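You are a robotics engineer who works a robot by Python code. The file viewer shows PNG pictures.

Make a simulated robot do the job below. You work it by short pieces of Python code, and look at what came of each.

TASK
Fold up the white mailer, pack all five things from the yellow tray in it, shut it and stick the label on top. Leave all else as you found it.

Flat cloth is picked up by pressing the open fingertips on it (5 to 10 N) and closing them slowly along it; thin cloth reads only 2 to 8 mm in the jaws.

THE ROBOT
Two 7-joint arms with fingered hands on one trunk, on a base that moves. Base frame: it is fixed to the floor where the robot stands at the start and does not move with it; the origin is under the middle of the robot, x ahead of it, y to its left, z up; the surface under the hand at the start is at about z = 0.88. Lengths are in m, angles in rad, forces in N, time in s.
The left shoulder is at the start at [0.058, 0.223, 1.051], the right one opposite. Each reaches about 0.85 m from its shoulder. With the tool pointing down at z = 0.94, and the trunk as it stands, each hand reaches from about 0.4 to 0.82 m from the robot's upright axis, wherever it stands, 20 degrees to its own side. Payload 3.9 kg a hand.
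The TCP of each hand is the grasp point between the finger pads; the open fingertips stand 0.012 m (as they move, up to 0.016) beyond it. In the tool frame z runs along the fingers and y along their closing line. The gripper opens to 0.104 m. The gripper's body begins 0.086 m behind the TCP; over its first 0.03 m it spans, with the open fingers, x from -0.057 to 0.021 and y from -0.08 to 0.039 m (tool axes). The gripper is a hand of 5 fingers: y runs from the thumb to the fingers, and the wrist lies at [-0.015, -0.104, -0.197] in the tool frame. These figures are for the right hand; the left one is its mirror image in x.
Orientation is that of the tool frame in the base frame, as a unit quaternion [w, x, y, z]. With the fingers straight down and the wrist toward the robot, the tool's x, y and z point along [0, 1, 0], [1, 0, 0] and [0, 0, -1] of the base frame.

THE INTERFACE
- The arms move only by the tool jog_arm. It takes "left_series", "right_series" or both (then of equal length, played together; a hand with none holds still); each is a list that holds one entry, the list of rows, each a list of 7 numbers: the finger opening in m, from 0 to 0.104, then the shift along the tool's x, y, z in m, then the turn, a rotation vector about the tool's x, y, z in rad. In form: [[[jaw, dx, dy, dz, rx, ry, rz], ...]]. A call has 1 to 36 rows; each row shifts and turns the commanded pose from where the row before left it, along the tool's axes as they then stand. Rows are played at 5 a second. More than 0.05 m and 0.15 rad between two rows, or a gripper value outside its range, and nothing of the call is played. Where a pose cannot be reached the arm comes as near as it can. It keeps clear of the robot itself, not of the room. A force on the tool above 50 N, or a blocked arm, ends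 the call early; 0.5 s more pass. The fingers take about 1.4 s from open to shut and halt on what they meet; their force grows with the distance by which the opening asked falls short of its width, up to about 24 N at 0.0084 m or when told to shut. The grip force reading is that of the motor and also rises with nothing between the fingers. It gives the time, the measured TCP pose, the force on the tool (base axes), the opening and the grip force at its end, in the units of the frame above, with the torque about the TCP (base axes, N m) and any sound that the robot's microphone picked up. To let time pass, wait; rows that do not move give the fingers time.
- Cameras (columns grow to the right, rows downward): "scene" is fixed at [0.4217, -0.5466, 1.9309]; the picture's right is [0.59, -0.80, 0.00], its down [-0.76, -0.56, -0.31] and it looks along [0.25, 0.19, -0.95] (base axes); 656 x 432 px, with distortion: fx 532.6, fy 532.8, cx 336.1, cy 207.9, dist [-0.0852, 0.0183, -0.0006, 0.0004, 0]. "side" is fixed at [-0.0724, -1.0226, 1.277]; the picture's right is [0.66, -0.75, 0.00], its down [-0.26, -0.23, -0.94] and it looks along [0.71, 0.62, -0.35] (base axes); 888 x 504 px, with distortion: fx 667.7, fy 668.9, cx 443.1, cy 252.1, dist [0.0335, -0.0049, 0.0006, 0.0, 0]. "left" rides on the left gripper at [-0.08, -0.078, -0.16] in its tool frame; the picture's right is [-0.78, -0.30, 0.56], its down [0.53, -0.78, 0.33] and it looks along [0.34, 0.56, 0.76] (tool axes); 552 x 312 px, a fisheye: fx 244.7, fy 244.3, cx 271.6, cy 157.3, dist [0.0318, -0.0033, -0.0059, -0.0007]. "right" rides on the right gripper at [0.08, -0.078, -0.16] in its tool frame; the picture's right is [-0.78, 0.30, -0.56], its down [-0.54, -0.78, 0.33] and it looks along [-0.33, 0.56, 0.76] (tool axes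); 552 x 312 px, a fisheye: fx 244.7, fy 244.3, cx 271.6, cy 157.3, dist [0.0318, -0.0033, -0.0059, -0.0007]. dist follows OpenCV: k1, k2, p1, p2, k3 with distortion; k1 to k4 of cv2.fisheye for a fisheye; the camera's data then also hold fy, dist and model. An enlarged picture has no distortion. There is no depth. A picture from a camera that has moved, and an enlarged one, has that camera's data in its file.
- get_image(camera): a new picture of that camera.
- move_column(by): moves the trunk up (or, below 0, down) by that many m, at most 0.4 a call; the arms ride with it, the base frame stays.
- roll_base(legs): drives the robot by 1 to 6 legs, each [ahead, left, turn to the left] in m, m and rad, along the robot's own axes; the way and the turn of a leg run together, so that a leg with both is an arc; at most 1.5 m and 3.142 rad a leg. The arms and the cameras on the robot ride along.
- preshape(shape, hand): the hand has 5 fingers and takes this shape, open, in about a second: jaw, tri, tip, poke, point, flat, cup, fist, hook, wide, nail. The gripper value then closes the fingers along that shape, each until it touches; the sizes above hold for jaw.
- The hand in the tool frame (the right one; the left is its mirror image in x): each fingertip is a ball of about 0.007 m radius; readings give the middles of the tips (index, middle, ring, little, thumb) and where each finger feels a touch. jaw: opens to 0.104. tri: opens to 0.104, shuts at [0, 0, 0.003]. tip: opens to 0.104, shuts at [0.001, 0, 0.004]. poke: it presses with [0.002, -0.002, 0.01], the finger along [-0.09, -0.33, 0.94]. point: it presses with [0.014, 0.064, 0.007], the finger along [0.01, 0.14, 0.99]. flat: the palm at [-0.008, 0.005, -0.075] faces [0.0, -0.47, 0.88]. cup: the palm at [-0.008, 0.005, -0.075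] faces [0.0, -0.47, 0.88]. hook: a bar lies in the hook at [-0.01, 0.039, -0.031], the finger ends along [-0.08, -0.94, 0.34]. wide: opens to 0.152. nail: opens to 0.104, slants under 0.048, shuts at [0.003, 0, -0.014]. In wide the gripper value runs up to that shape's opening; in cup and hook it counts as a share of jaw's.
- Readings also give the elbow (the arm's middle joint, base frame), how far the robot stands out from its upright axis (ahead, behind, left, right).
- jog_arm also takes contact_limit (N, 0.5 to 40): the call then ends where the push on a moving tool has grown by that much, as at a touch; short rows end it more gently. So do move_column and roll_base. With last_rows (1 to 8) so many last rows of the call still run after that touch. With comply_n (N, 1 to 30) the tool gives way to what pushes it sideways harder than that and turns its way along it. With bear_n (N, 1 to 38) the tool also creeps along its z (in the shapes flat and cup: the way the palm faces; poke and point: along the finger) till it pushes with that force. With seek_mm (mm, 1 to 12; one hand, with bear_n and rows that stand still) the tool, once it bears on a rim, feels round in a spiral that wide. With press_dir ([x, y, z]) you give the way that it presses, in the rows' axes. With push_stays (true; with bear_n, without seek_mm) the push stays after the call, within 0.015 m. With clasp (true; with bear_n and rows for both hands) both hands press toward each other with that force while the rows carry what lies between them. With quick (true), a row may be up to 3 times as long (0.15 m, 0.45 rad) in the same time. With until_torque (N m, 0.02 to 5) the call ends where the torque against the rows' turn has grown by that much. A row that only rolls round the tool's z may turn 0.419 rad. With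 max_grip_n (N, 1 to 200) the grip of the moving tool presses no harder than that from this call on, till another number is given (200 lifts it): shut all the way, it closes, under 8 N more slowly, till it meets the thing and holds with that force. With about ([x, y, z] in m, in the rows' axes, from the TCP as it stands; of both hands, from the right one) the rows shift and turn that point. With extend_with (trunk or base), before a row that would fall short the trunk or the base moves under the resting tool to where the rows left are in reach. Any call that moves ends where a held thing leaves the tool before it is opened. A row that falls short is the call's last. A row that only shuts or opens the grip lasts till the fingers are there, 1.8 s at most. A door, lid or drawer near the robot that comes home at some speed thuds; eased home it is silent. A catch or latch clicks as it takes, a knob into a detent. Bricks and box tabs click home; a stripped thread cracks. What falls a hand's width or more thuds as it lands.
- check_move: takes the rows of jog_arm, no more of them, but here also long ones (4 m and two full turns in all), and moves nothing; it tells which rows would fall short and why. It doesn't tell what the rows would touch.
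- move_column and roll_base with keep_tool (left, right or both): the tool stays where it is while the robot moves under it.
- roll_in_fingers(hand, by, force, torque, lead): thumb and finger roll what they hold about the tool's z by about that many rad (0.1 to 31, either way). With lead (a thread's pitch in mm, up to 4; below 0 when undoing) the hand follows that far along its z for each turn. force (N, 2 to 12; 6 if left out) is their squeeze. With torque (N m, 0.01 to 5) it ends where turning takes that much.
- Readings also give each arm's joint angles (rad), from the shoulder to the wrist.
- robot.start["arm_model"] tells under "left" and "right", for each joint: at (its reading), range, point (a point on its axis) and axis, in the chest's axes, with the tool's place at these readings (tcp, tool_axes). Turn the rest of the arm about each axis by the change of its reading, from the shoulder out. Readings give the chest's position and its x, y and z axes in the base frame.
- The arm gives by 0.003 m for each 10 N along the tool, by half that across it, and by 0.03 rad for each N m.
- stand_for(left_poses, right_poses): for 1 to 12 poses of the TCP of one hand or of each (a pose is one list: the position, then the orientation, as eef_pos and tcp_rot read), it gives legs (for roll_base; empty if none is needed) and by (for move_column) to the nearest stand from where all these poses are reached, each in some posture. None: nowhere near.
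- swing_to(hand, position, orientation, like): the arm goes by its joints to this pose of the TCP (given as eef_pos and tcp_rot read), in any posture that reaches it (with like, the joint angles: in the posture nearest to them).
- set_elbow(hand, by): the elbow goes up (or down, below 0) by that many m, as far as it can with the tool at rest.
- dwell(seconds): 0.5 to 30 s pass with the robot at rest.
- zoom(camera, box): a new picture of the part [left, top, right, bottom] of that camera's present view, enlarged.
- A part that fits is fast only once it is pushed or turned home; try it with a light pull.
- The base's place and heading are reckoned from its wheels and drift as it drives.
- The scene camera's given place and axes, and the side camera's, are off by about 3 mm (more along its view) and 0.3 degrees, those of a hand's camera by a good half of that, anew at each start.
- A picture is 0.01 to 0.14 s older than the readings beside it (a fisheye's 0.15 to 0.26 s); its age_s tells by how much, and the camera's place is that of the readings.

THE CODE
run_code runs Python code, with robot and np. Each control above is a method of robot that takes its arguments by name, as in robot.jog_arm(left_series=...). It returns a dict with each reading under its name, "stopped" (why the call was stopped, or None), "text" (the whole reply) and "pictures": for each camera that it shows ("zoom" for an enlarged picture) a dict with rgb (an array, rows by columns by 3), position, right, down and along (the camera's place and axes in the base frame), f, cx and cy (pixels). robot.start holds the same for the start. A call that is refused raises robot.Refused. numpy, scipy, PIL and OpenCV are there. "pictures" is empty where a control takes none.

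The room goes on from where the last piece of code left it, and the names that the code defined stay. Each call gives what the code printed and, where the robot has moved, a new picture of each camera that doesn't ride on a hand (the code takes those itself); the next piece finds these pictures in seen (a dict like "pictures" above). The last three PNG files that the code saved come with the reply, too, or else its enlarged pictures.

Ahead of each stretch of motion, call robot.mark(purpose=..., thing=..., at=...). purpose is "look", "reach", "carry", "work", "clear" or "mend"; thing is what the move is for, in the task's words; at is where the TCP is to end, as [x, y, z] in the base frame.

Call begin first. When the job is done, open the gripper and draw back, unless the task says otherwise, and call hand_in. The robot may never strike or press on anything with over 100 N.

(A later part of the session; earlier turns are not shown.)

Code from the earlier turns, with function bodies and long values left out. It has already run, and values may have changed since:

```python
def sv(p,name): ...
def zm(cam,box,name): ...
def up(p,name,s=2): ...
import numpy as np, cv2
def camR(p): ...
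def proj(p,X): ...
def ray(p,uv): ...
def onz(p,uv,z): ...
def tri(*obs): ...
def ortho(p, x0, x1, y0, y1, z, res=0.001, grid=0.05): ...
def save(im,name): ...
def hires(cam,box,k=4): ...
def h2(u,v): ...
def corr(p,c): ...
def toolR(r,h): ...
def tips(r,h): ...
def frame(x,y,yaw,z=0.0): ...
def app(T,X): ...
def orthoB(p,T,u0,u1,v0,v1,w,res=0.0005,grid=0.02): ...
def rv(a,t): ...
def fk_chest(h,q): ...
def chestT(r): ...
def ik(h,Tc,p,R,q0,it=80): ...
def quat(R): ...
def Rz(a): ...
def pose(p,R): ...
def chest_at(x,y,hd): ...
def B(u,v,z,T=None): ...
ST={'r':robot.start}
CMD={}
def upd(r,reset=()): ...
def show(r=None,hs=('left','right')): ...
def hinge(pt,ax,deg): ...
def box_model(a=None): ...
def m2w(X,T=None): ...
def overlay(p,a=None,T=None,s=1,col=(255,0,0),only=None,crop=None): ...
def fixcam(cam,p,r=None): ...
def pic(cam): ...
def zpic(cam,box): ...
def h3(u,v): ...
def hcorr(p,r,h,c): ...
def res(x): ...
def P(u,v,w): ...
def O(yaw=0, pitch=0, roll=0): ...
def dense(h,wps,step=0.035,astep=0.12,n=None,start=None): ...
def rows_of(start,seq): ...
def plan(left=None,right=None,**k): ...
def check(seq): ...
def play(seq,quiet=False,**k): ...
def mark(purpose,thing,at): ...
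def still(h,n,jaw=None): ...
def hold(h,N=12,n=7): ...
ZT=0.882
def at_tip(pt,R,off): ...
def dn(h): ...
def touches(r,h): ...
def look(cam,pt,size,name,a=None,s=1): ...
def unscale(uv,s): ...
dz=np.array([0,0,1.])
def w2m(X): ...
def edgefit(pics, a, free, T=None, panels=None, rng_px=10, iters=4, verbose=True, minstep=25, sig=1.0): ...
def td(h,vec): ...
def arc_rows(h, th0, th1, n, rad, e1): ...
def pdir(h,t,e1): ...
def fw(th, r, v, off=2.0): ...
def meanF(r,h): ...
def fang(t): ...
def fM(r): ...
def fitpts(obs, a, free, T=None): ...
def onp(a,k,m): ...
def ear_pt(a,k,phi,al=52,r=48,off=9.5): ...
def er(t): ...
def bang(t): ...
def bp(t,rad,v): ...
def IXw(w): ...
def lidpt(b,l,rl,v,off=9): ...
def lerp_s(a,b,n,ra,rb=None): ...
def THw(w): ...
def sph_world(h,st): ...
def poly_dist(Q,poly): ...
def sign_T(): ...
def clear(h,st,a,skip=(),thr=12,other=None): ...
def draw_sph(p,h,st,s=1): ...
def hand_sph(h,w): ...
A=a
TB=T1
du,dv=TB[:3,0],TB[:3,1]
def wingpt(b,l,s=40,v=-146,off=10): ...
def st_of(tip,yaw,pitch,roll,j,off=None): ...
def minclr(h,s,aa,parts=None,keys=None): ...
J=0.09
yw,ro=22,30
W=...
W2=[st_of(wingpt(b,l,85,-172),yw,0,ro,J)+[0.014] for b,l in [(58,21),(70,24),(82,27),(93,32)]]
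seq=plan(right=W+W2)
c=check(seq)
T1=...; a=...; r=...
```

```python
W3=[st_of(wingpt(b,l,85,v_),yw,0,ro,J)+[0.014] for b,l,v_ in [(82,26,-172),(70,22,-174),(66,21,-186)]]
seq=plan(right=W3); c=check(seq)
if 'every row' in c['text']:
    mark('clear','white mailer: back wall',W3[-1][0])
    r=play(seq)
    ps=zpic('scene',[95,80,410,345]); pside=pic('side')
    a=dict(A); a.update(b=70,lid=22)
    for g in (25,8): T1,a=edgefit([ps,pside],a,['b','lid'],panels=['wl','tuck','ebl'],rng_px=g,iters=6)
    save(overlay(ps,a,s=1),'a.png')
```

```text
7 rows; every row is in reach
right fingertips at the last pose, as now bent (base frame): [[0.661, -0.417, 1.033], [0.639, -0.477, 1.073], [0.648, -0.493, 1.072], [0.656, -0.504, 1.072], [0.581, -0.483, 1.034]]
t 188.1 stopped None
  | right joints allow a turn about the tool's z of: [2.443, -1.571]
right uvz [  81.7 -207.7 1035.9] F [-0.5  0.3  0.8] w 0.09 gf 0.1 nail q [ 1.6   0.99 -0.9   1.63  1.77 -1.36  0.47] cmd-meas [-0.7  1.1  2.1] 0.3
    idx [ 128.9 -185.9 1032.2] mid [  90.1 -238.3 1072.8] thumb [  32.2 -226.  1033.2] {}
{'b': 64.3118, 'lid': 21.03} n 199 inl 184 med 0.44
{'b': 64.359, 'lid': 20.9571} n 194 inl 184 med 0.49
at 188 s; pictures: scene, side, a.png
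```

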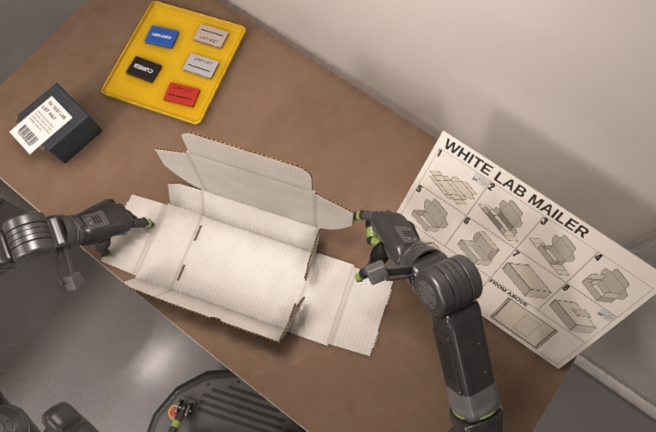

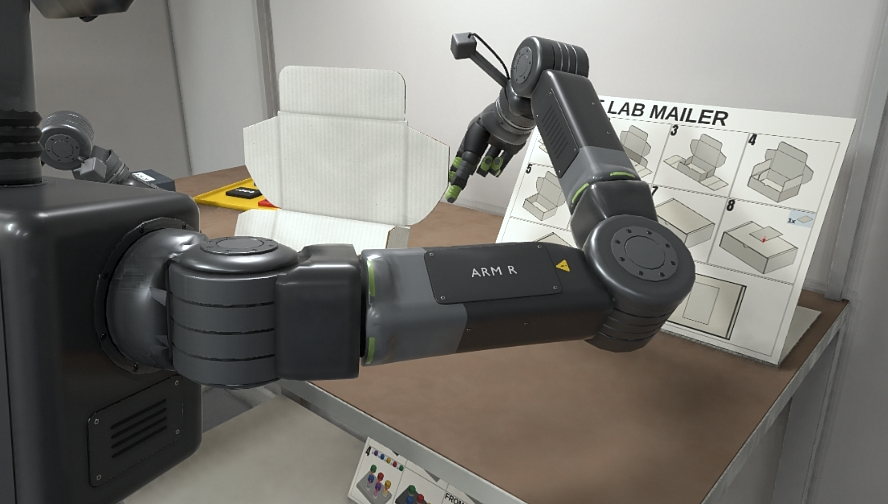

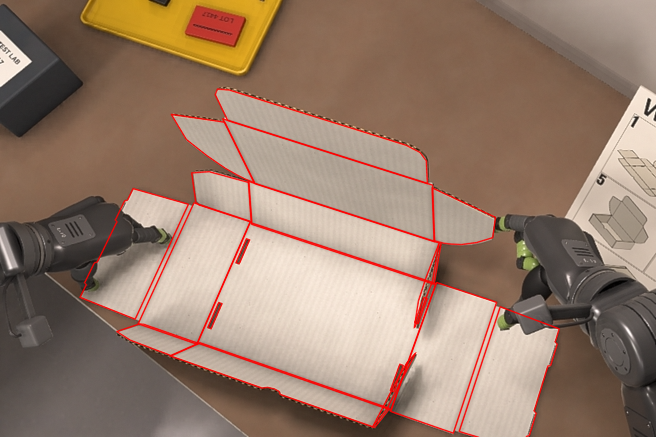

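```python
A=a; A['ebr']=88
def IXh(h,w): 
    o=IXw(w).copy(); o[0]*=(1 if h=='right' else -1); return o
def THh(h,w): 
    o=THw(w).copy(); o[0]*=(1 if h=='right' else -1); return o
def sI(h,tip,yaw,pitch,roll,j,step=0.035):
    R=O(yaw,pitch,roll); return [at_tip(tip,R,IXh(h,j)),R,j,step]
def sT(h,tip,yaw,pitch,roll,j,step=0.035):
    R=O(yaw,pitch,roll); return [at_tip(tip,R,THh(h,j)),R,j,step]
CL0=[CMD['left'][0].copy(),CMD['left'][1].copy(),CMD['left'][2]]
CMD['left'][0]=np.array(ST['r']['left_eef_pos'])-dz*0.010
WL=[sI('left',P(20,214,26),-37,-1,0,0.09,0.02),sI('left',P(-12,190,45),-20,-4,0,0.104),sI('left',P(-18,120,45),-12,-4,0,0.104),sI('left',P(-16,58,36),-10,-4,0,0.104,0.025)]
WR=[sI('right',P(127,-212,148),24,0,28,0.088,0.02),sT('right',P(0,-285,85),45,2,8,0.06),sT('right',P(-14,-300,22),58,3,-8,0.046,0.025)]
seq=plan(left=WL,right=WR)
for sl,sr in zip(seq['left'],seq['right']): print(np.round(w2m(sl[0]+sl[1]@IXw(sl[2]))),np.round(w2m(sl[0]+sl[1]@THw(sl[2]))),clear('left',sl,A,thr=10,skip=('il','ol')),'|',np.round(w2m(sr[0]+sr[1]@THw(sr[2]))),clear('right',sr,A,thr=10))
c=check(seq)
for uu,pp in [(-13,-4),(-16,-4),(-13,-10),(-13,-16),(-16,-14)]:
    s=sI('left',P(uu,55,7),-10,pp,0,0.104)
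    print(uu,pp,[(f,minclr('left',s,dict(A,f=f),['thumb','palm']).get('f'),minclr('left',s,dict(A,f=f),['curl']).get('f')) for f in (68,75,82,90,93)])
```

```text
[ 23. 215.  19.] [-59. 276.  20.] [] | [  34. -246.  151.] []
[ 18. 216.  32.] [-71. 275.  34.] [] | [  33. -261.  143.] []
[  2. 208.  41.] [-98. 259.  47.] [] | [  26. -270.  129.] []
[-11. 193.  45.] [-121.  234.   53.] [] | [  15. -276.  112.] []
[-16. 165.  45.] [-128.  199.   53.] [] | [   5. -281.   96.] []
[-17. 131.  45.] [-132.  158.   53.] [] | [  -1. -286.   82.] []
[-18. 104.  44.] [-133.  128.   52.] [] | [  -6. -292.   65.] []
[-18.  80.  41.] [-133.  102.   49.] [] | [ -11. -296.   45.] []
[-16.  59.  36.] [-131.   80.   44.] [('thumb', 'f', 8)] | [ -14. -300.   22.] []
9 rows; every row is in reach
left fingertips at the last pose, as now bent (base frame): [[0.441, -0.225, 0.914], [0.392, -0.223, 0.97], [0.388, -0.208, 0.978], [0.386, -0.197, 0.985], [0.34, -0.236, 0.924]]
right fingertips at the last pose, as now bent (base frame): [[0.584, -0.489, 0.889], [0.571, -0.546, 0.938], [0.584, -0.553, 0.948], [0.595, -0.557, 0.956], [0.557, -0.59, 0.885]]
-13 -4 [(68, -8, 24), (75, 0, 19), (82, 7, 12), (90, 17, 4), (93, 20, 1)]
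-16 -4 [(68, -5, 21), (75, 2, 16), (82, 10, 9), (90, 20, 1), (93, 18, -2)]
-13 -10 [(68, -7, 30), (75, -3, 25), (82, 5, 19), (90, 14, 10), (93, 17, 6)]
-13 -16 [(68, -7, 36), (75, -2, 30), (82, 4, 25), (90, 11, 16), (93, 15, 12)]
-16 -14 [(68, -4, 31), (75, 1, 26), (82, 6, 20), (90, 15, 11), (93, 18, 7)]
at 188 s; pictures: scene, side
```

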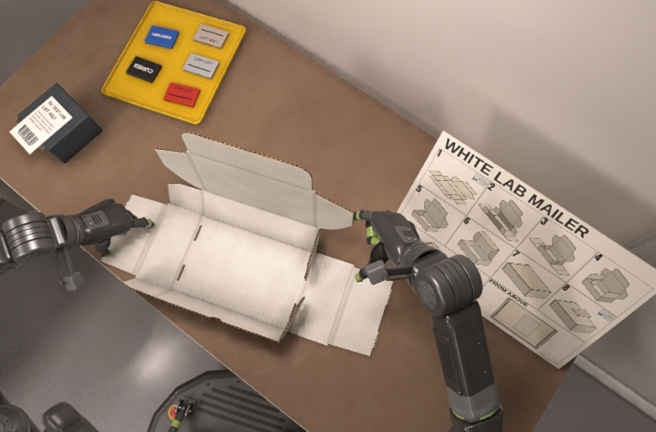

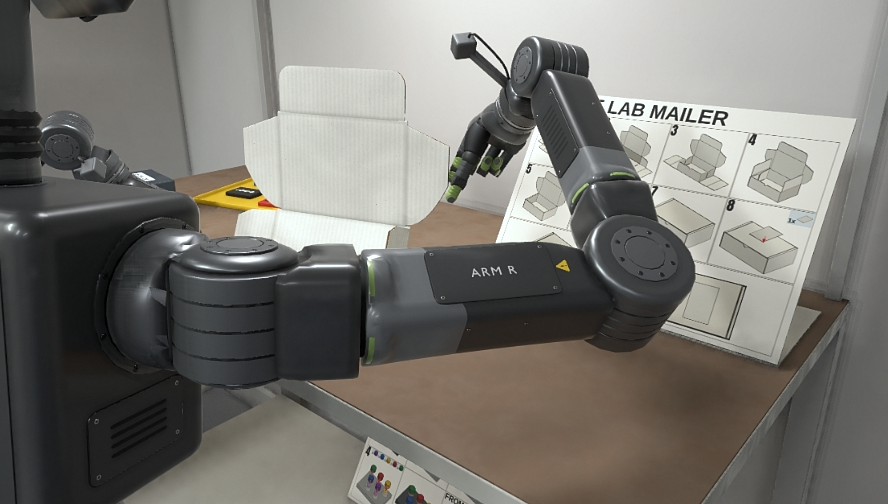

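```python
WL[-1]=sI('left',P(-19,56,26),-10,-4,0,0.104,0.025)
seq=plan(left=WL,right=WR); c=check(seq)
if 'every row' in c['text']:
    mark('reach','white mailer: floor and right side wall',WR[-1][0])
    r=play(seq); upd(r,['left'])
    look('right',P(-14,-288,0),70,'a.png',A)
    pl=pic('left'); save(overlay(pl,A,s=2),'b.png')
```

```text
9 rows; every row is in reach
left fingertips at the last pose, as now bent (base frame): [[0.439, -0.228, 0.904], [0.39, -0.226, 0.96], [0.385, -0.21, 0.968], [0.383, -0.199, 0.975], [0.338, -0.238, 0.914]]
right fingertips at the last pose, as now bent (base frame): [[0.584, -0.489, 0.889], [0.571, -0.546, 0.938], [0.584, -0.553, 0.948], [0.595, -0.557, 0.956], [0.557, -0.59, 0.885]]
t 191.0 stopped None
  | left joints allow a turn about the tool's z of: [4.189, -2.443]
  | right joints allow a turn about the tool's z of: [2.793, -2.967]
left uvz [-76.4  68.2 911.1] F [-0.8  0.5  0.9] w 0.1002 gf 0.0 nail q [ 1.69  0.57 -1.25  2.35  1.16 -1.78  1.45] cmd-meas [ 0.6 -1.5  2.9] 0.5
    idx [-23.9  58.7 903.6] mid [-75.1  76.7 958.2] thumb [-135.1   78.6  913.5] {}
right uvz [   5.5 -276.   889.6] F [-0.5 -0.3  0.5] w 0.0457 gf 0.2 nail q [ 1.25  1.38 -0.92  2.08  1.68 -1.06 -0.37] cmd-meas [-0.5  1.   1.6] 0.1
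    idx [  18.5 -248.9  905.3] mid [   4.  -282.5  937.8] thumb [ -14.  -301.8  902.3] {}
at 191 s; pictures: scene, side, a.png, b.png
```

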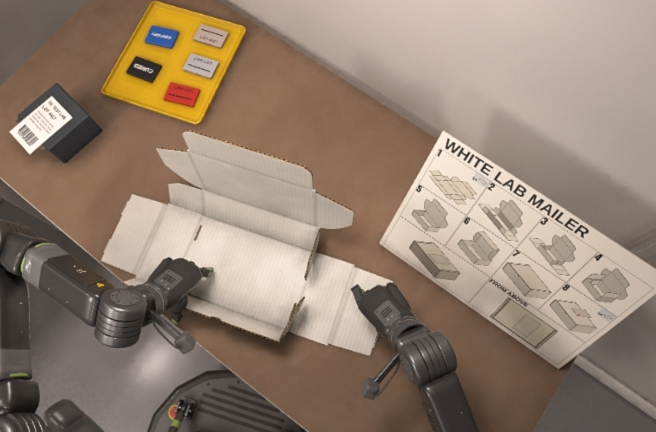

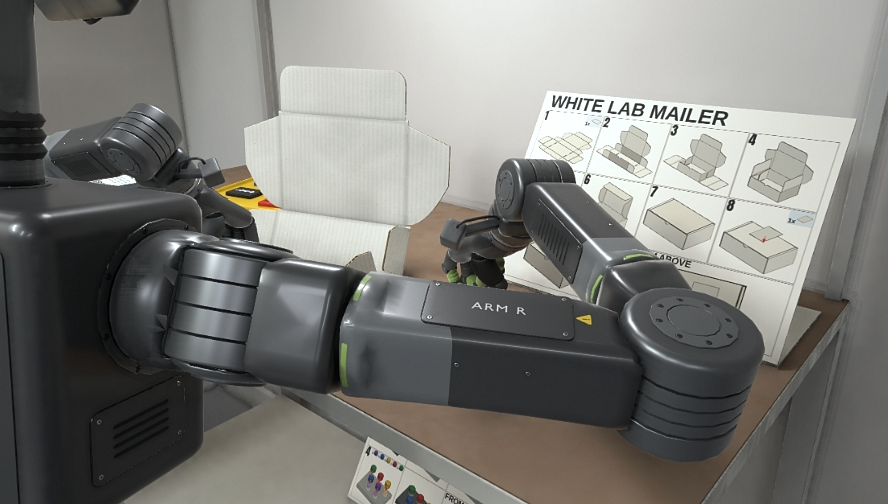

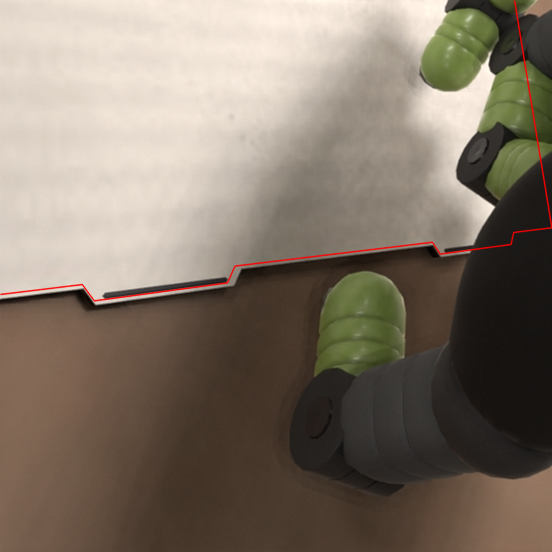

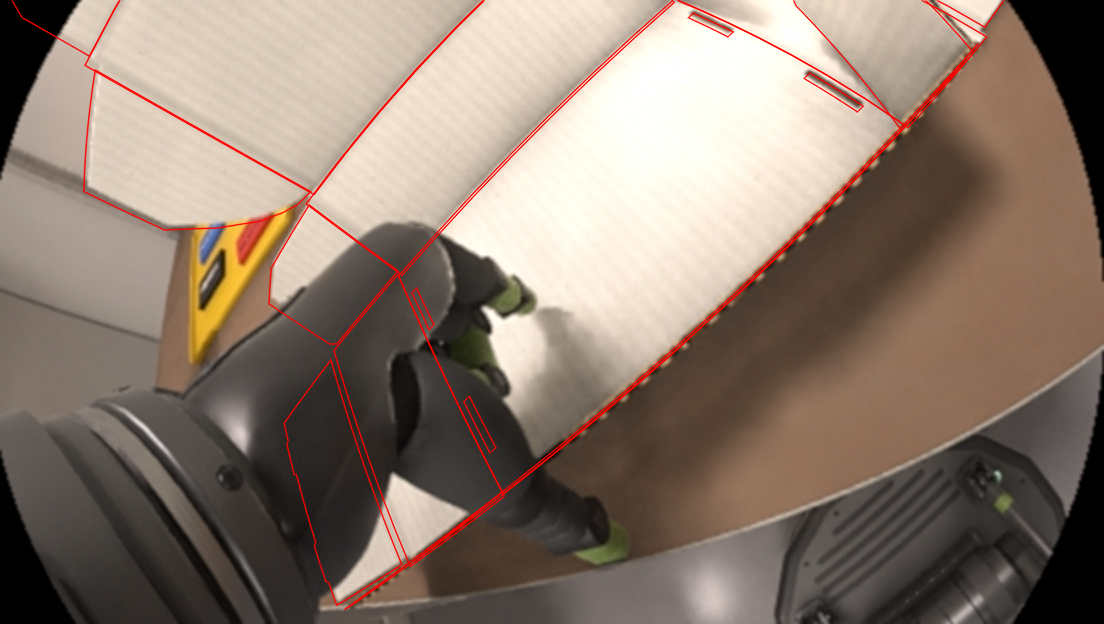

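```python
l=CMD['left']; rr_=CMD['right']
seq=plan(left=[[l[0]+du*0.005-dz*0.0125-dv*0.002,l[1],0.104,0.008]],right=[[rr_[0]-dz*0.012+dv*0.002,rr_[1],0.046,0.008]])
mark('reach','white mailer: floor',seq['left'][-1][0])
r=play(seq)
mark('work','white mailer: hold the floor down',CMD['left'][0])
r=hold('left',24,6)
mark('work','white mailer: right side wall',CMD['right'][0]-dz*0.002)
r=play(still('right',5),bear_n=2.5,press_dir=list(td('right',-dz)))
print(touches(r,'right'))
look('right',P(-14,-288,0),50,'a.png',A)
```

```text
t 191.9 stopped None
  | left joints allow a turn about the tool's z of: [4.189, -2.443]
  | right joints allow a turn about the tool's z of: [2.793, -2.967]
left uvz [-71.2  66.5 899.8] F [-0.7 -0.3  3.1] w 0.1002 gf 0.0 nail q [ 1.66  0.57 -1.28  2.34  1.12 -1.76  1.44] cmd-meas [-0.1 -0.3 -1.2] 0.1
    idx [-18.8  56.9 892.2] mid [-69.9  75.  946.9] thumb [-130.4   77.7  903.3] {'left_touch': [None, None, None, None, [-0.0031, -0.0362, -0.0451]]}
right uvz [   4.8 -274.4  879.6] F [ 0.4 -0.2  0.4] w 0.0458 gf 0.1 nail q [ 1.23  1.38 -0.94  2.09  1.66 -1.03 -0.37] cmd-meas [ 0.2  1.5 -0.4] 0.2
    idx [  17.9 -247.4  895.3] mid [   3.4 -281.   927.8] thumb [ -14.7 -300.2  892.3] {}
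t 193.9 stopped None
  | left joints allow a turn about the tool's z of: [4.189, -2.269]
left uvz [-74.9  65.  890.3] F [-7.4  2.2 20.2] w 0.1021 gf 0.0 nail q [ 1.63  0.58 -1.31  2.38  1.03 -1.74  1.47] cmd-meas [0. 0. 0.] 0.0
    idx [-16.1  53.9 887.2] mid [-75.9  74.  937.3] thumb [-134.2   76.2  890.9] {'left_touch': [[-0.0015, 0.0627, 0.0058], [0.0093, -0.0034, -0.0269], None, None, None]}
t 195.5 stopped None
  | right joints allow a turn about the tool's z of: [2.793, -2.967]
right uvz [   2.9 -273.9  878.5] F [-0.4 -0.5  2.8] w 0.0455 gf 0.0 nail q [ 1.22  1.38 -0.94  2.09  1.65 -1.02 -0.37] cmd-meas [0. 0. 0.] 0.0
    idx [  16.  -246.8  894.1] mid [   1.4 -280.4  926.7] thumb [ -16.  -298.6  891.7] {'right_touch': [None, None, None, None, [0.005, -0.0263, -0.008]]}
{'th': [-16.4, -293.3, 2.4]}
at 195 s; pictures: scene, side, a.png
```

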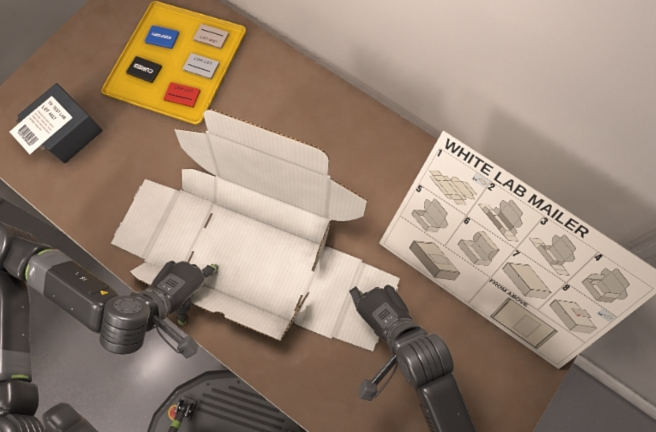

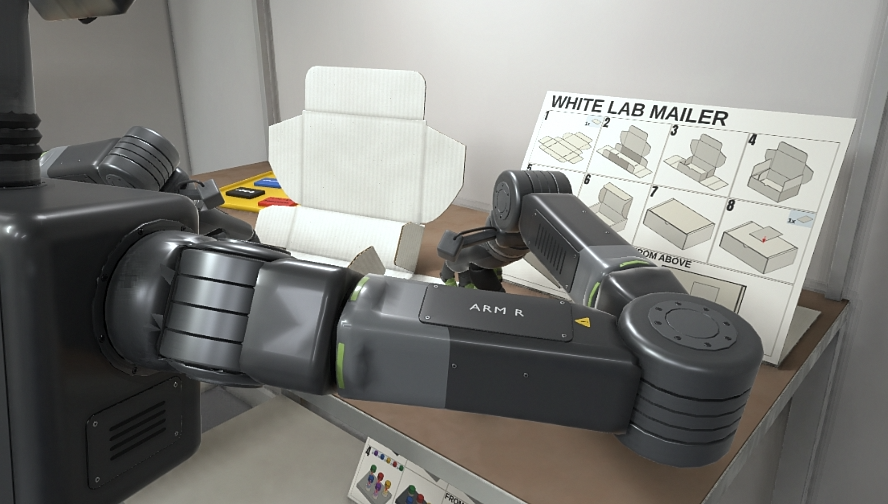

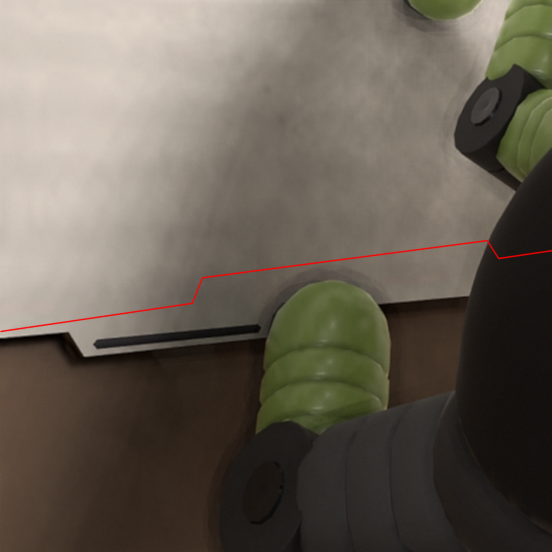

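```python
ps=zpic('scene',[95,95,410,360]); pl=pic('left'); pr=pic('right')
save(cv2.resize(ps['rgb'],None,fx=2,fy=2,interpolation=cv2.INTER_CUBIC),'a.png')
save(cv2.resize(np.vstack([pl['rgb'],pr['rgb']]),None,fx=2,fy=2,interpolation=cv2.INTER_CUBIC),'b.png')
```

```text
at 195 s; pictures: a.png, b.png
```

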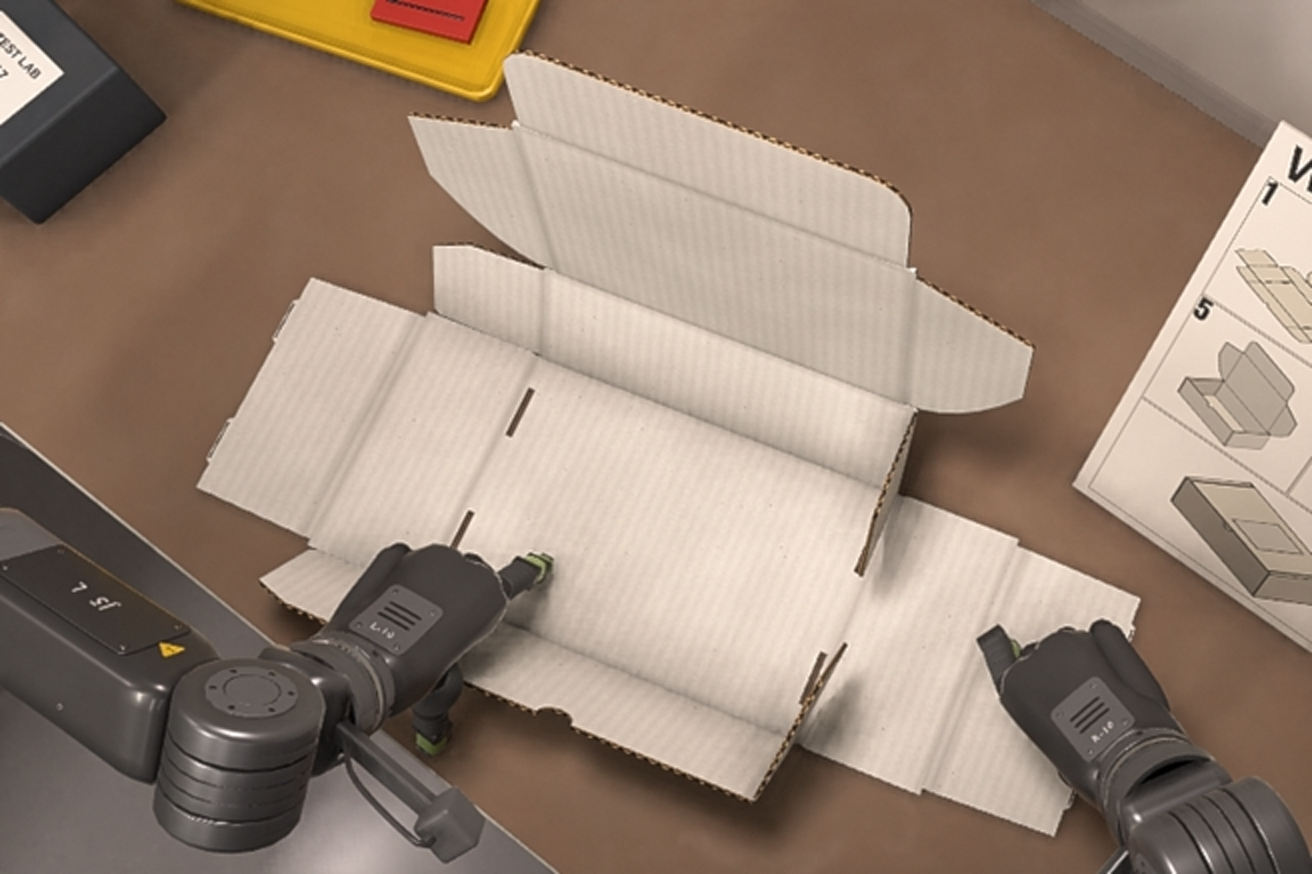

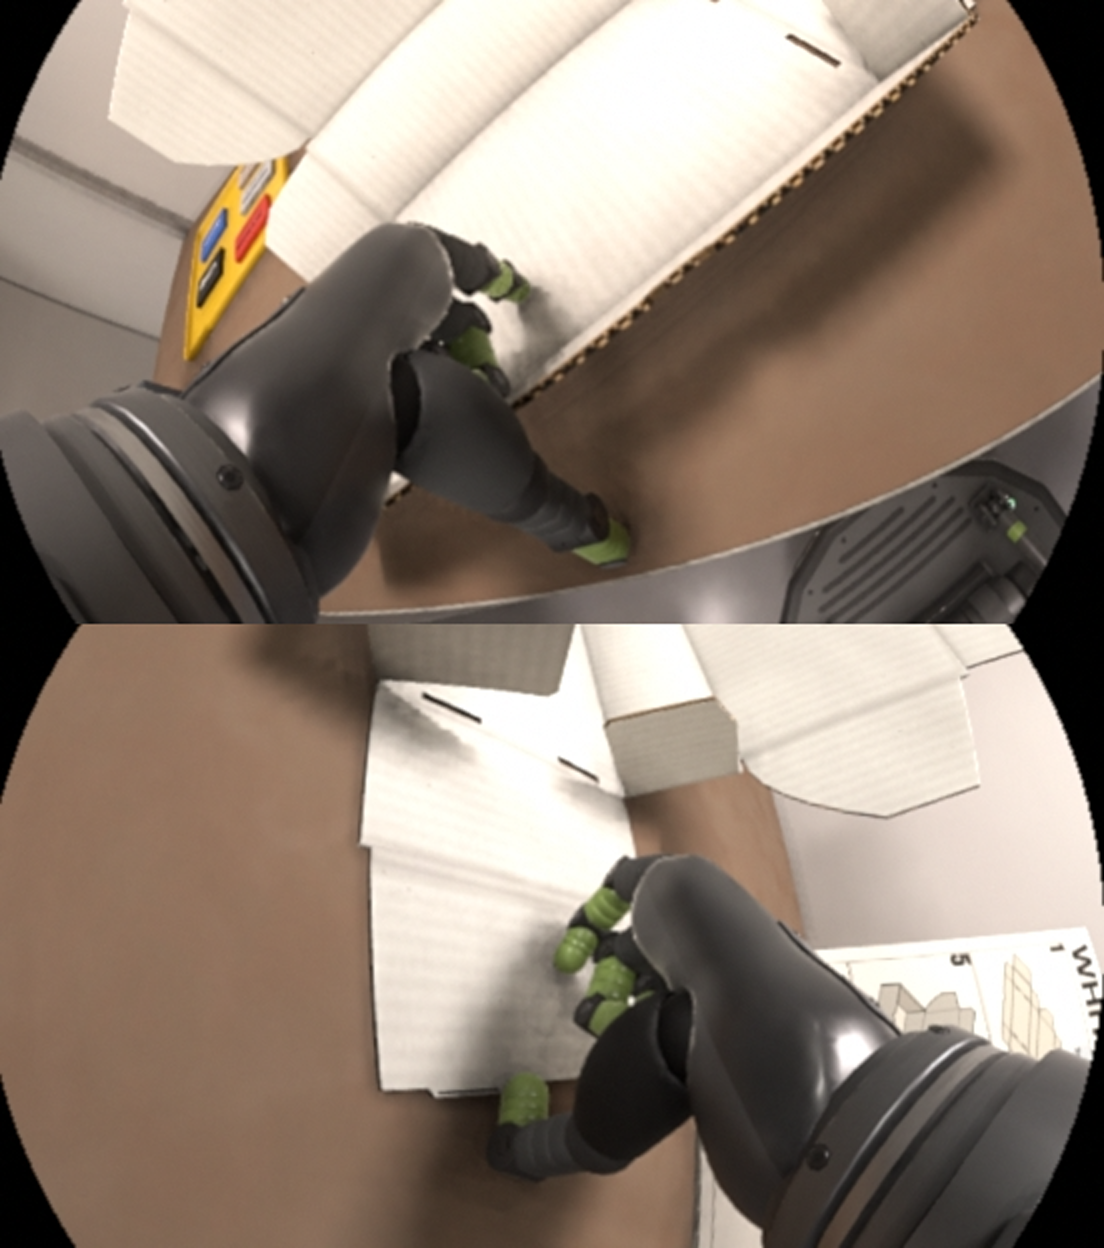

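```python
def px(x,y,s=2): return np.array([(x+.5)/s-.5,(y+.5)/s-.5])
obs=[(ps,'il',(75.8,288),px(312,278)),(ps,'il',(-75.8,288),px(197,487)),(ps,'ir',(-75.8,-288),px(1056,835)),(ps,'ir',(75.8,-288),px(1139,599)),(ps,'efl',(-142,200.7),px(260,583))]
T1,a=fitpts(obs,dict(A,f=52),['x','y','yaw','f'])
T1,a=edgefit([ps],a,['x','y','yaw'],T=T1,panels=['il','ir','slotl1','slotl-1'],rng_px=6)
T1,a=edgefit([ps],a,['b','lid'],T=T1,panels=['wl','wr','tuck','ebl'],rng_px=10)
print('old frame coords of new origin',np.round(w2m(np.r_[T1[:2,3],ZT]),1))
TB=T1; A=a; du,dv=TB[:3,0],TB[:3,1]
save(overlay(ps,A,s=2),'a.png'); save(np.vstack([overlay(pl,A,s=2),overlay(pr,A,s=2)]),'b.png')
r=robot.dwell(seconds=0.5); upd(r); show(r); print(touches(r,'left'),touches(r,'right'))
for h in('left','right'):
    R=TB[:3,:3].T@toolR(r,h); print(h,np.degrees(np.arctan2(R[1,1],R[0,1])))
```

```text
{'x': 0.5102, 'y': -0.2782, 'yaw': 14.2439, 'f': 52.327} res mm [0.6 0.2 0.6 2.1 0.6]
{'x': 0.5098, 'y': -0.2773, 'yaw': 14.1937} n 96 inl 96 med 0.1
{'b': 61.3962, 'lid': 19.8445} n 140 inl 140 med 0.28
old frame coords of new origin [25.1 -7.9  0. ]
t 196.0 stopped None
left uvz [-102.8   68.5  890.4] F [-5.7  3.  23.2] w 0.0975 gf 0.1 nail q [ 1.63  0.58 -1.31  2.39  1.02 -1.75  1.48] cmd-meas [-1.  -1.1 -0.1] 0.7
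    idx [-43.5  60.9 887.9] mid [-104.7   77.7  937.3] thumb [-161.8   75.7  889.3] {'left_touch': [[-0.0011, 0.0636, 0.005], None, None, None, None]}
right uvz [  -7.8 -266.8  878.6] F [0.9 1.  3. ] w 0.0455 gf 0.0 nail q [ 1.22  1.38 -0.94  2.09  1.65 -1.02 -0.37] cmd-meas [-0.1  0.  -0.1] 0.0
    idx [   3.8 -239.1  894.2] mid [  -8.9 -273.3  926.8] thumb [ -25.3 -292.5  891.8] {'right_touch': [None, None, None, None, [0.0048, -0.0265, -0.0069]]}
{'idx': [-39.9, 59.9, 2.1]} {'th': [-25.7, -287.5, 1.5]}
left -6.816105493210298
right 61.02264845672743
at 196 s; pictures: scene, side, a.png, b.png
```

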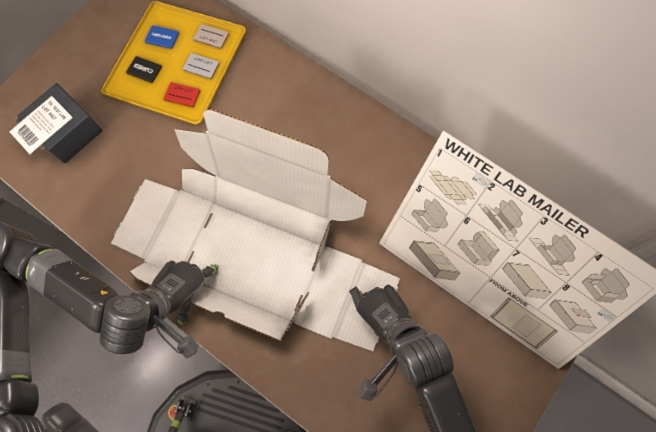

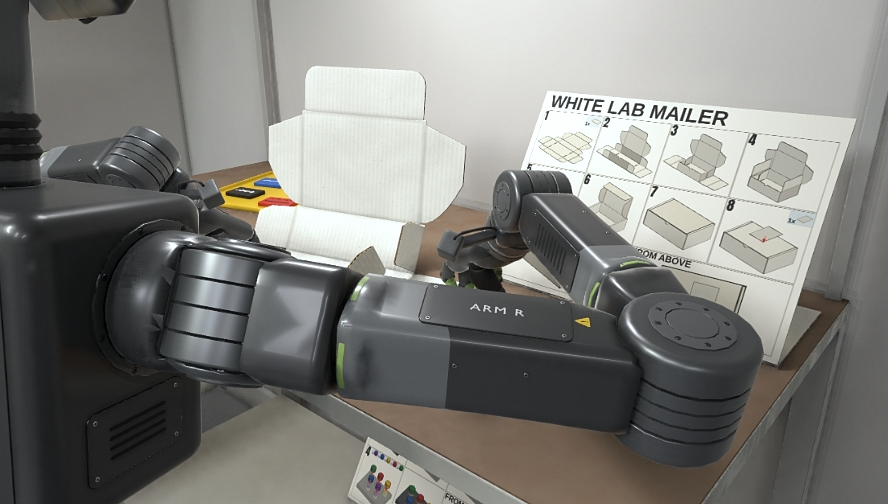

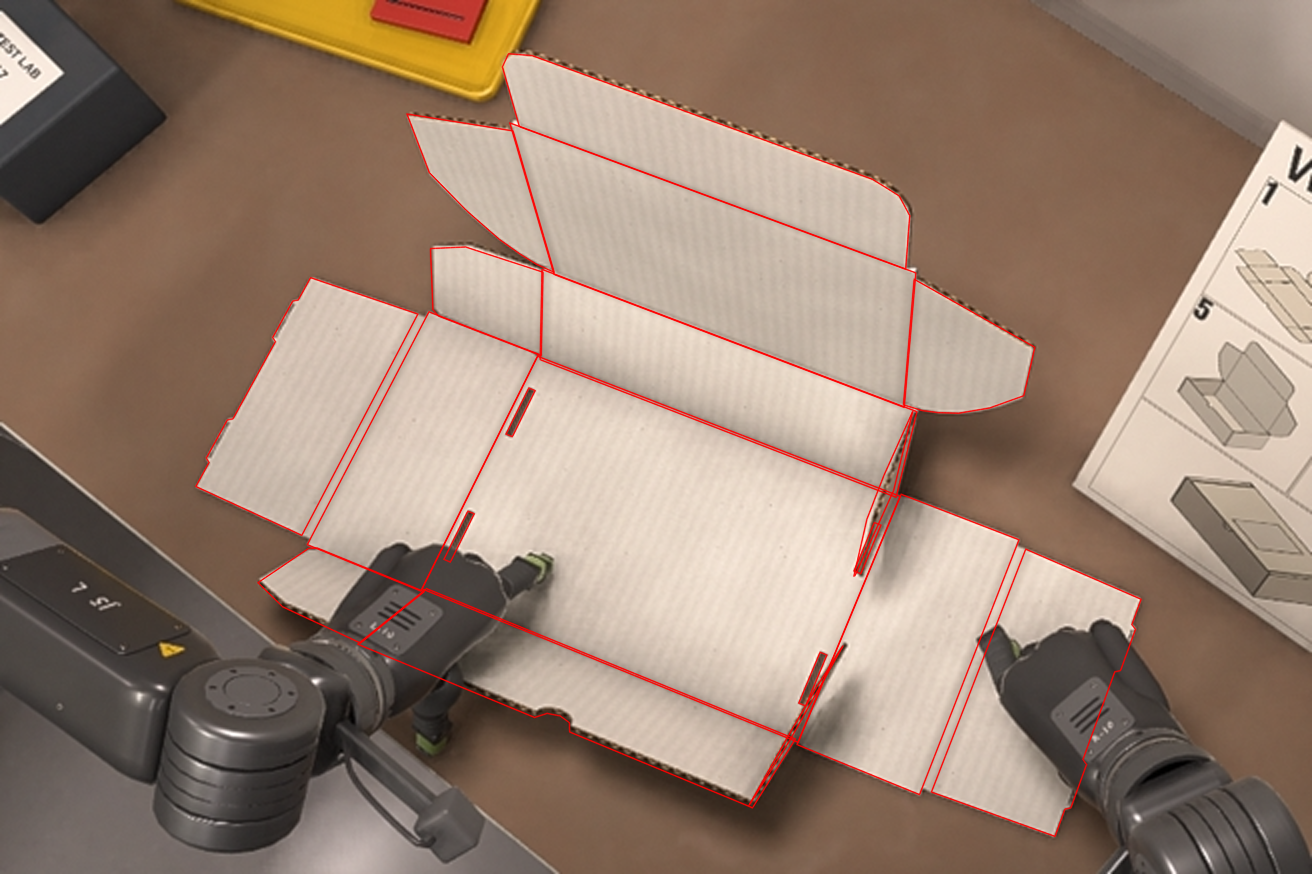

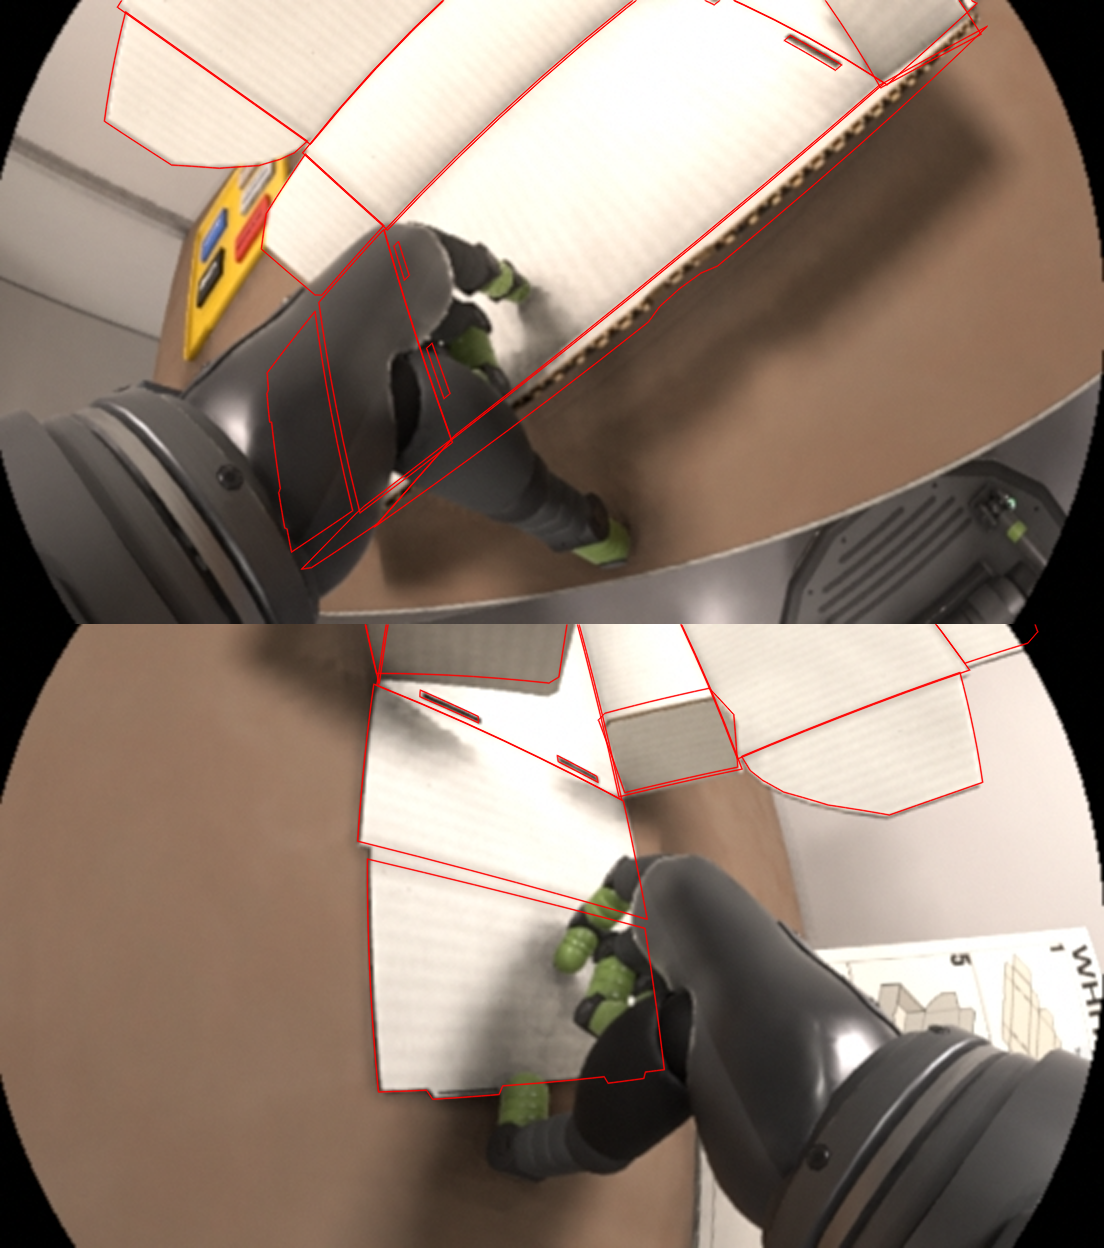

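```python
A['f']=56
_hs_old=hand_sph
def hand_sph(h,w):
    S=_hs_old(h,w)
    m=np.array([4,np.interp(w,[0,0.046,0.104],[-32,-48,-52]),-56])
    ex=np.array([list(m)+[18],list(m*0.5+np.array([5,-42,-98])*0.5)+[19]],float)/1000
    if h=='left': ex[:,0]*=-1
    S['blob']=ex; return S
print([ (j['range']) for j in robot.start['arm_model']['left']['joints']] if 'joints' in robot.start['arm_model']['left'] else robot.start['arm_model']['left'])
r=ST['r']; pI=tips(r,'left')[0]; RL=toolR(r,'left'); print(RL.T@(pI-r['left_eef_pos']),RL.T@(tips(r,'left')[4]-r['left_eef_pos']))
pI0=pI.copy()
for j,yw,pp in [(0.104,-60,-22),(0.09,-55,-24),(0.08,-52,-27),(0.08,-48,-22),(0.072,-44,-26)]:
    s=sI('left',pI0,yw,pp,0,j)
    print(j,yw,pp,np.round(w2m(s[0]+s[1]@THh('left',j))),[(f,[min(minclr('left',s,dict(A,f=f),[pt_]).get(k,99) for k in('f','efl')) for pt_ in('thumb','blob','curl')]) for f in (75,80,85,90)])
    c=check(plan(left=[s]))
```

```text
{'at': [1.99666, 0.15376, -1.12312, 1.56992, 1.16117, -1.92615, 1.25542], 'range': [[-1.15192, 2.96706], [-0.40143, 2.56563], [-2.56563, 2.56563], [0.03491, 2.51327], [-2.86234, 2.86234], [-2.00713, 2.00713], [-3.00197, 3.00197]], 'point': [[0.0386, 0.1558, 0.0001], [0.0386, 0.2253, 0.0], [0.127, 0.2404, 0.0402], [0.3322, 0.2578, 0.1431], [0.345, 0.1748, 0.1951], [0.334, -0.0082, 0.2883], [0.3741, -0.0083, 0.2506]], 'axis': [[-0.0004, -1.0, 0.0021], [-0.4143, 0.002, 0.9101], [-0.8995, -0.1536, -0.4091], [0.4336, -0.4296, -0.7921], [0.0533, 0.8897, -0.4533], [-0.6523, -0.3127, -0.6904], [-0.7274, 0.0022, 0.6863]], 'slides': [False, False, False, False, False, False, False], 'tcp': [0.4701, -0.0238, 0.1115], 'tool_axes': [[-0.0003, 1.0, -0.0035], [0.9858, 0.0008, 0.1679], [0.1679, -0.0034, -0.9858]]}
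[-0.0005  0.0599  0.0013] [ 0.0001 -0.0594  0.0023]
0.104 -60 -22 [-98. 155.  50.] [(75, [-10, 12, 31]), (80, [-9, 8, 27]), (85, [-3, 5, 22]), (90, [2, 5, 17])]
9 rows; every row is in reach
left fingertips at the last pose, as now bent (base frame): [[0.456, -0.228, 0.872], [0.438, -0.192, 0.942], [0.45, -0.181, 0.95], [0.46, -0.173, 0.956], [0.381, -0.148, 0.92]]
0.09 -55 -24 [-98. 139.  48.] [(75, [-10, 11, 32]), (80, [-10, 7, 28]), (85, [-5, 4, 24]), (90, [0, 4, 19])]
8 rows; every row is in reach
left fingertips at the last pose, as now bent (base frame): [[0.461, -0.232, 0.869], [0.441, -0.199, 0.941], [0.452, -0.187, 0.949], [0.462, -0.179, 0.955], [0.38, -0.16, 0.921]]
0.08 -52 -27 [-95. 127.  49.] [(75, [-9, 14, 35]), (80, [-10, 9, 31]), (85, [-8, 6, 26]), (90, [-3, 5, 21])]
8 rows; every row is in reach
left fingertips at the last pose, as now bent (base frame): [[0.464, -0.234, 0.866], [0.446, -0.205, 0.94], [0.457, -0.193, 0.948], [0.466, -0.185, 0.954], [0.382, -0.168, 0.924]]
0.08 -48 -22 [-102.  126.   41.] [(75, [-8, 4, 30]), (80, [-8, 1, 26]), (85, [-2, 0, 21]), (90, [3, 2, 17])]
7 rows; every row is in reach
left fingertips at the last pose, as now bent (base frame): [[0.465, -0.233, 0.867], [0.439, -0.203, 0.938], [0.449, -0.189, 0.946], [0.457, -0.18, 0.952], [0.375, -0.171, 0.916]]
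0.072 -44 -26 [-99. 114.  44.] [(75, [-9, 9, 33]), (80, [-10, 5, 29]), (85, [-3, 2, 24]), (90, [2, 3, 20])]
7 rows; every row is in reach
left fingertips at the last pose, as now bent (base frame): [[0.468, -0.234, 0.865], [0.445, -0.208, 0.938], [0.454, -0.194, 0.946], [0.462, -0.185, 0.952], [0.377, -0.18, 0.921]]
at 196 s; pictures: scene, side
```

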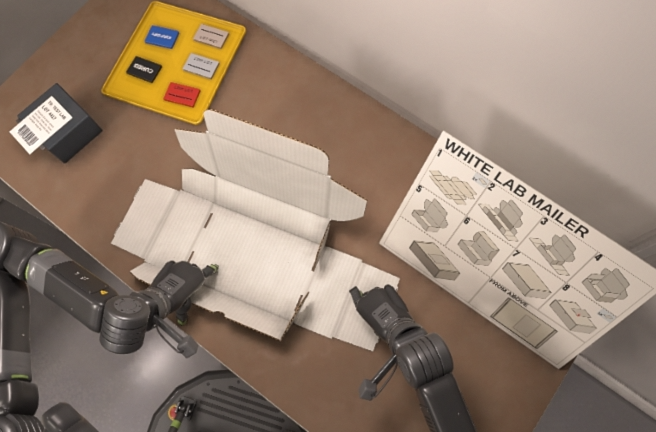

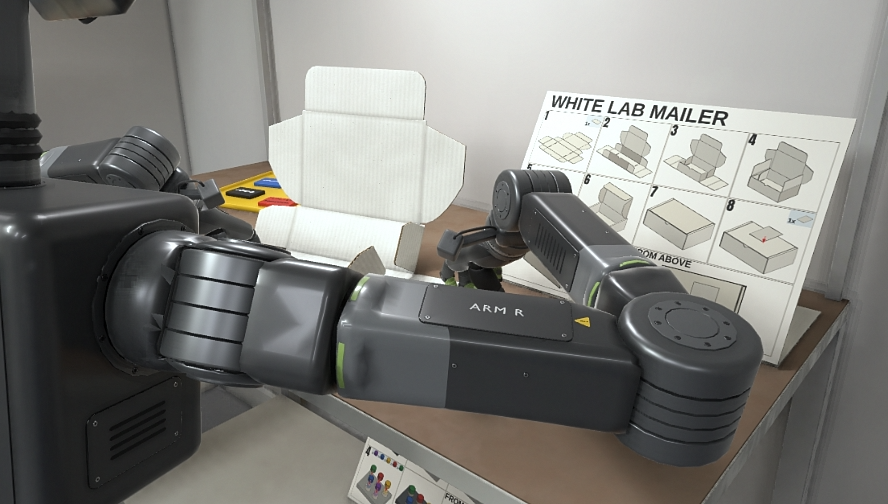

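```python
upd(r,['left']); CMD['left'][2]=0.104
W=[sI('left',pI0-du*0.001,-18,-18,0,0.1,0.02),sI('left',pI0-du*0.001,-44,-27,0,0.08,0.02)]
seq=plan(left=W,astep=0.09); c=check(seq)
if 'every row' in c['text']:
    mark('mend','white mailer: front wall up, floor held',W[-1][0])
    r=play(seq,bear_n=14,press_dir=list(td('left',-dz)))
    CMD['left'][2]=0.08
    r=play(still('left',5),bear_n=23,press_dir=list(td('left',-dz)),push_stays=True); print(touches(r,'left'))
    ps=zpic('scene',[95,95,410,360]); pl=pic('left'); pr=pic('right')
    T1,a=edgefit([ps],A,['x','y','yaw'],panels=['il','ir','slotl1','slotr-1'],rng_px=12,iters=6)
    a['f']=84
    save(overlay(ps,a,T1,s=2),'a.png'); save(np.vstack([overlay(pl,a,T1,s=2),overlay(pr,a,T1,s=2)]),'b.png')
```

```text
10 rows; every row is in reach
left fingertips at the last pose, as now bent (base frame): [[0.463, -0.234, 0.866], [0.442, -0.209, 0.94], [0.452, -0.195, 0.947], [0.46, -0.186, 0.954], [0.374, -0.18, 0.925]]
t 199.1 stopped stopped in row 10 (left hand): the held thing left the tool; the commanded pose is now the measured one
  | left joints allow a turn about the tool's z of: [1.92, -2.443]
  | stopped in row 10 (left hand): the held thing left the tool; the commanded pose is now the measured one
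left uvz [-69.8  87.3 913.2] F [-3.7  3.5 16.8] w 0.0791 gf 0.0 nail q [ 1.67  0.49 -1.22  1.85  1.55 -1.75  0.51] cmd-meas [0. 0. 0.] 0.0
    idx [-48.7  66.9 891.3] mid [-48.7  81.5 957.5] thumb [-106.6  122.6  939.1] {'left_touch': [[-0.0024, 0.0408, 0.0125], None, None, None, None]}
t 200.4 stopped None
  | left joints allow a turn about the tool's z of: [1.92, -2.443]
left uvz [-68.5  86.7 916. ] F [-6.9  5.7 24.1] w 0.0739 gf 0.0 nail q [ 1.67  0.5  -1.21  1.86  1.55 -1.74  0.51] cmd-meas [0. 0. 0.] 0.0
    idx [-39.1  58.2 890.9] mid [-48.5  81.7 959.9] thumb [-100.   116.9  934.9] {'left_touch': [[-0.0033, 0.0521, 0.0092], None, None, None, None]}
{'idx': [-40.4, 55.3, 1.9]}
{'x': 0.5151, 'y': -0.286, 'yaw': 12.1887} n 30 inl 24 med 0.75
at 201 s; pictures: scene, side, a.png, b.png
```

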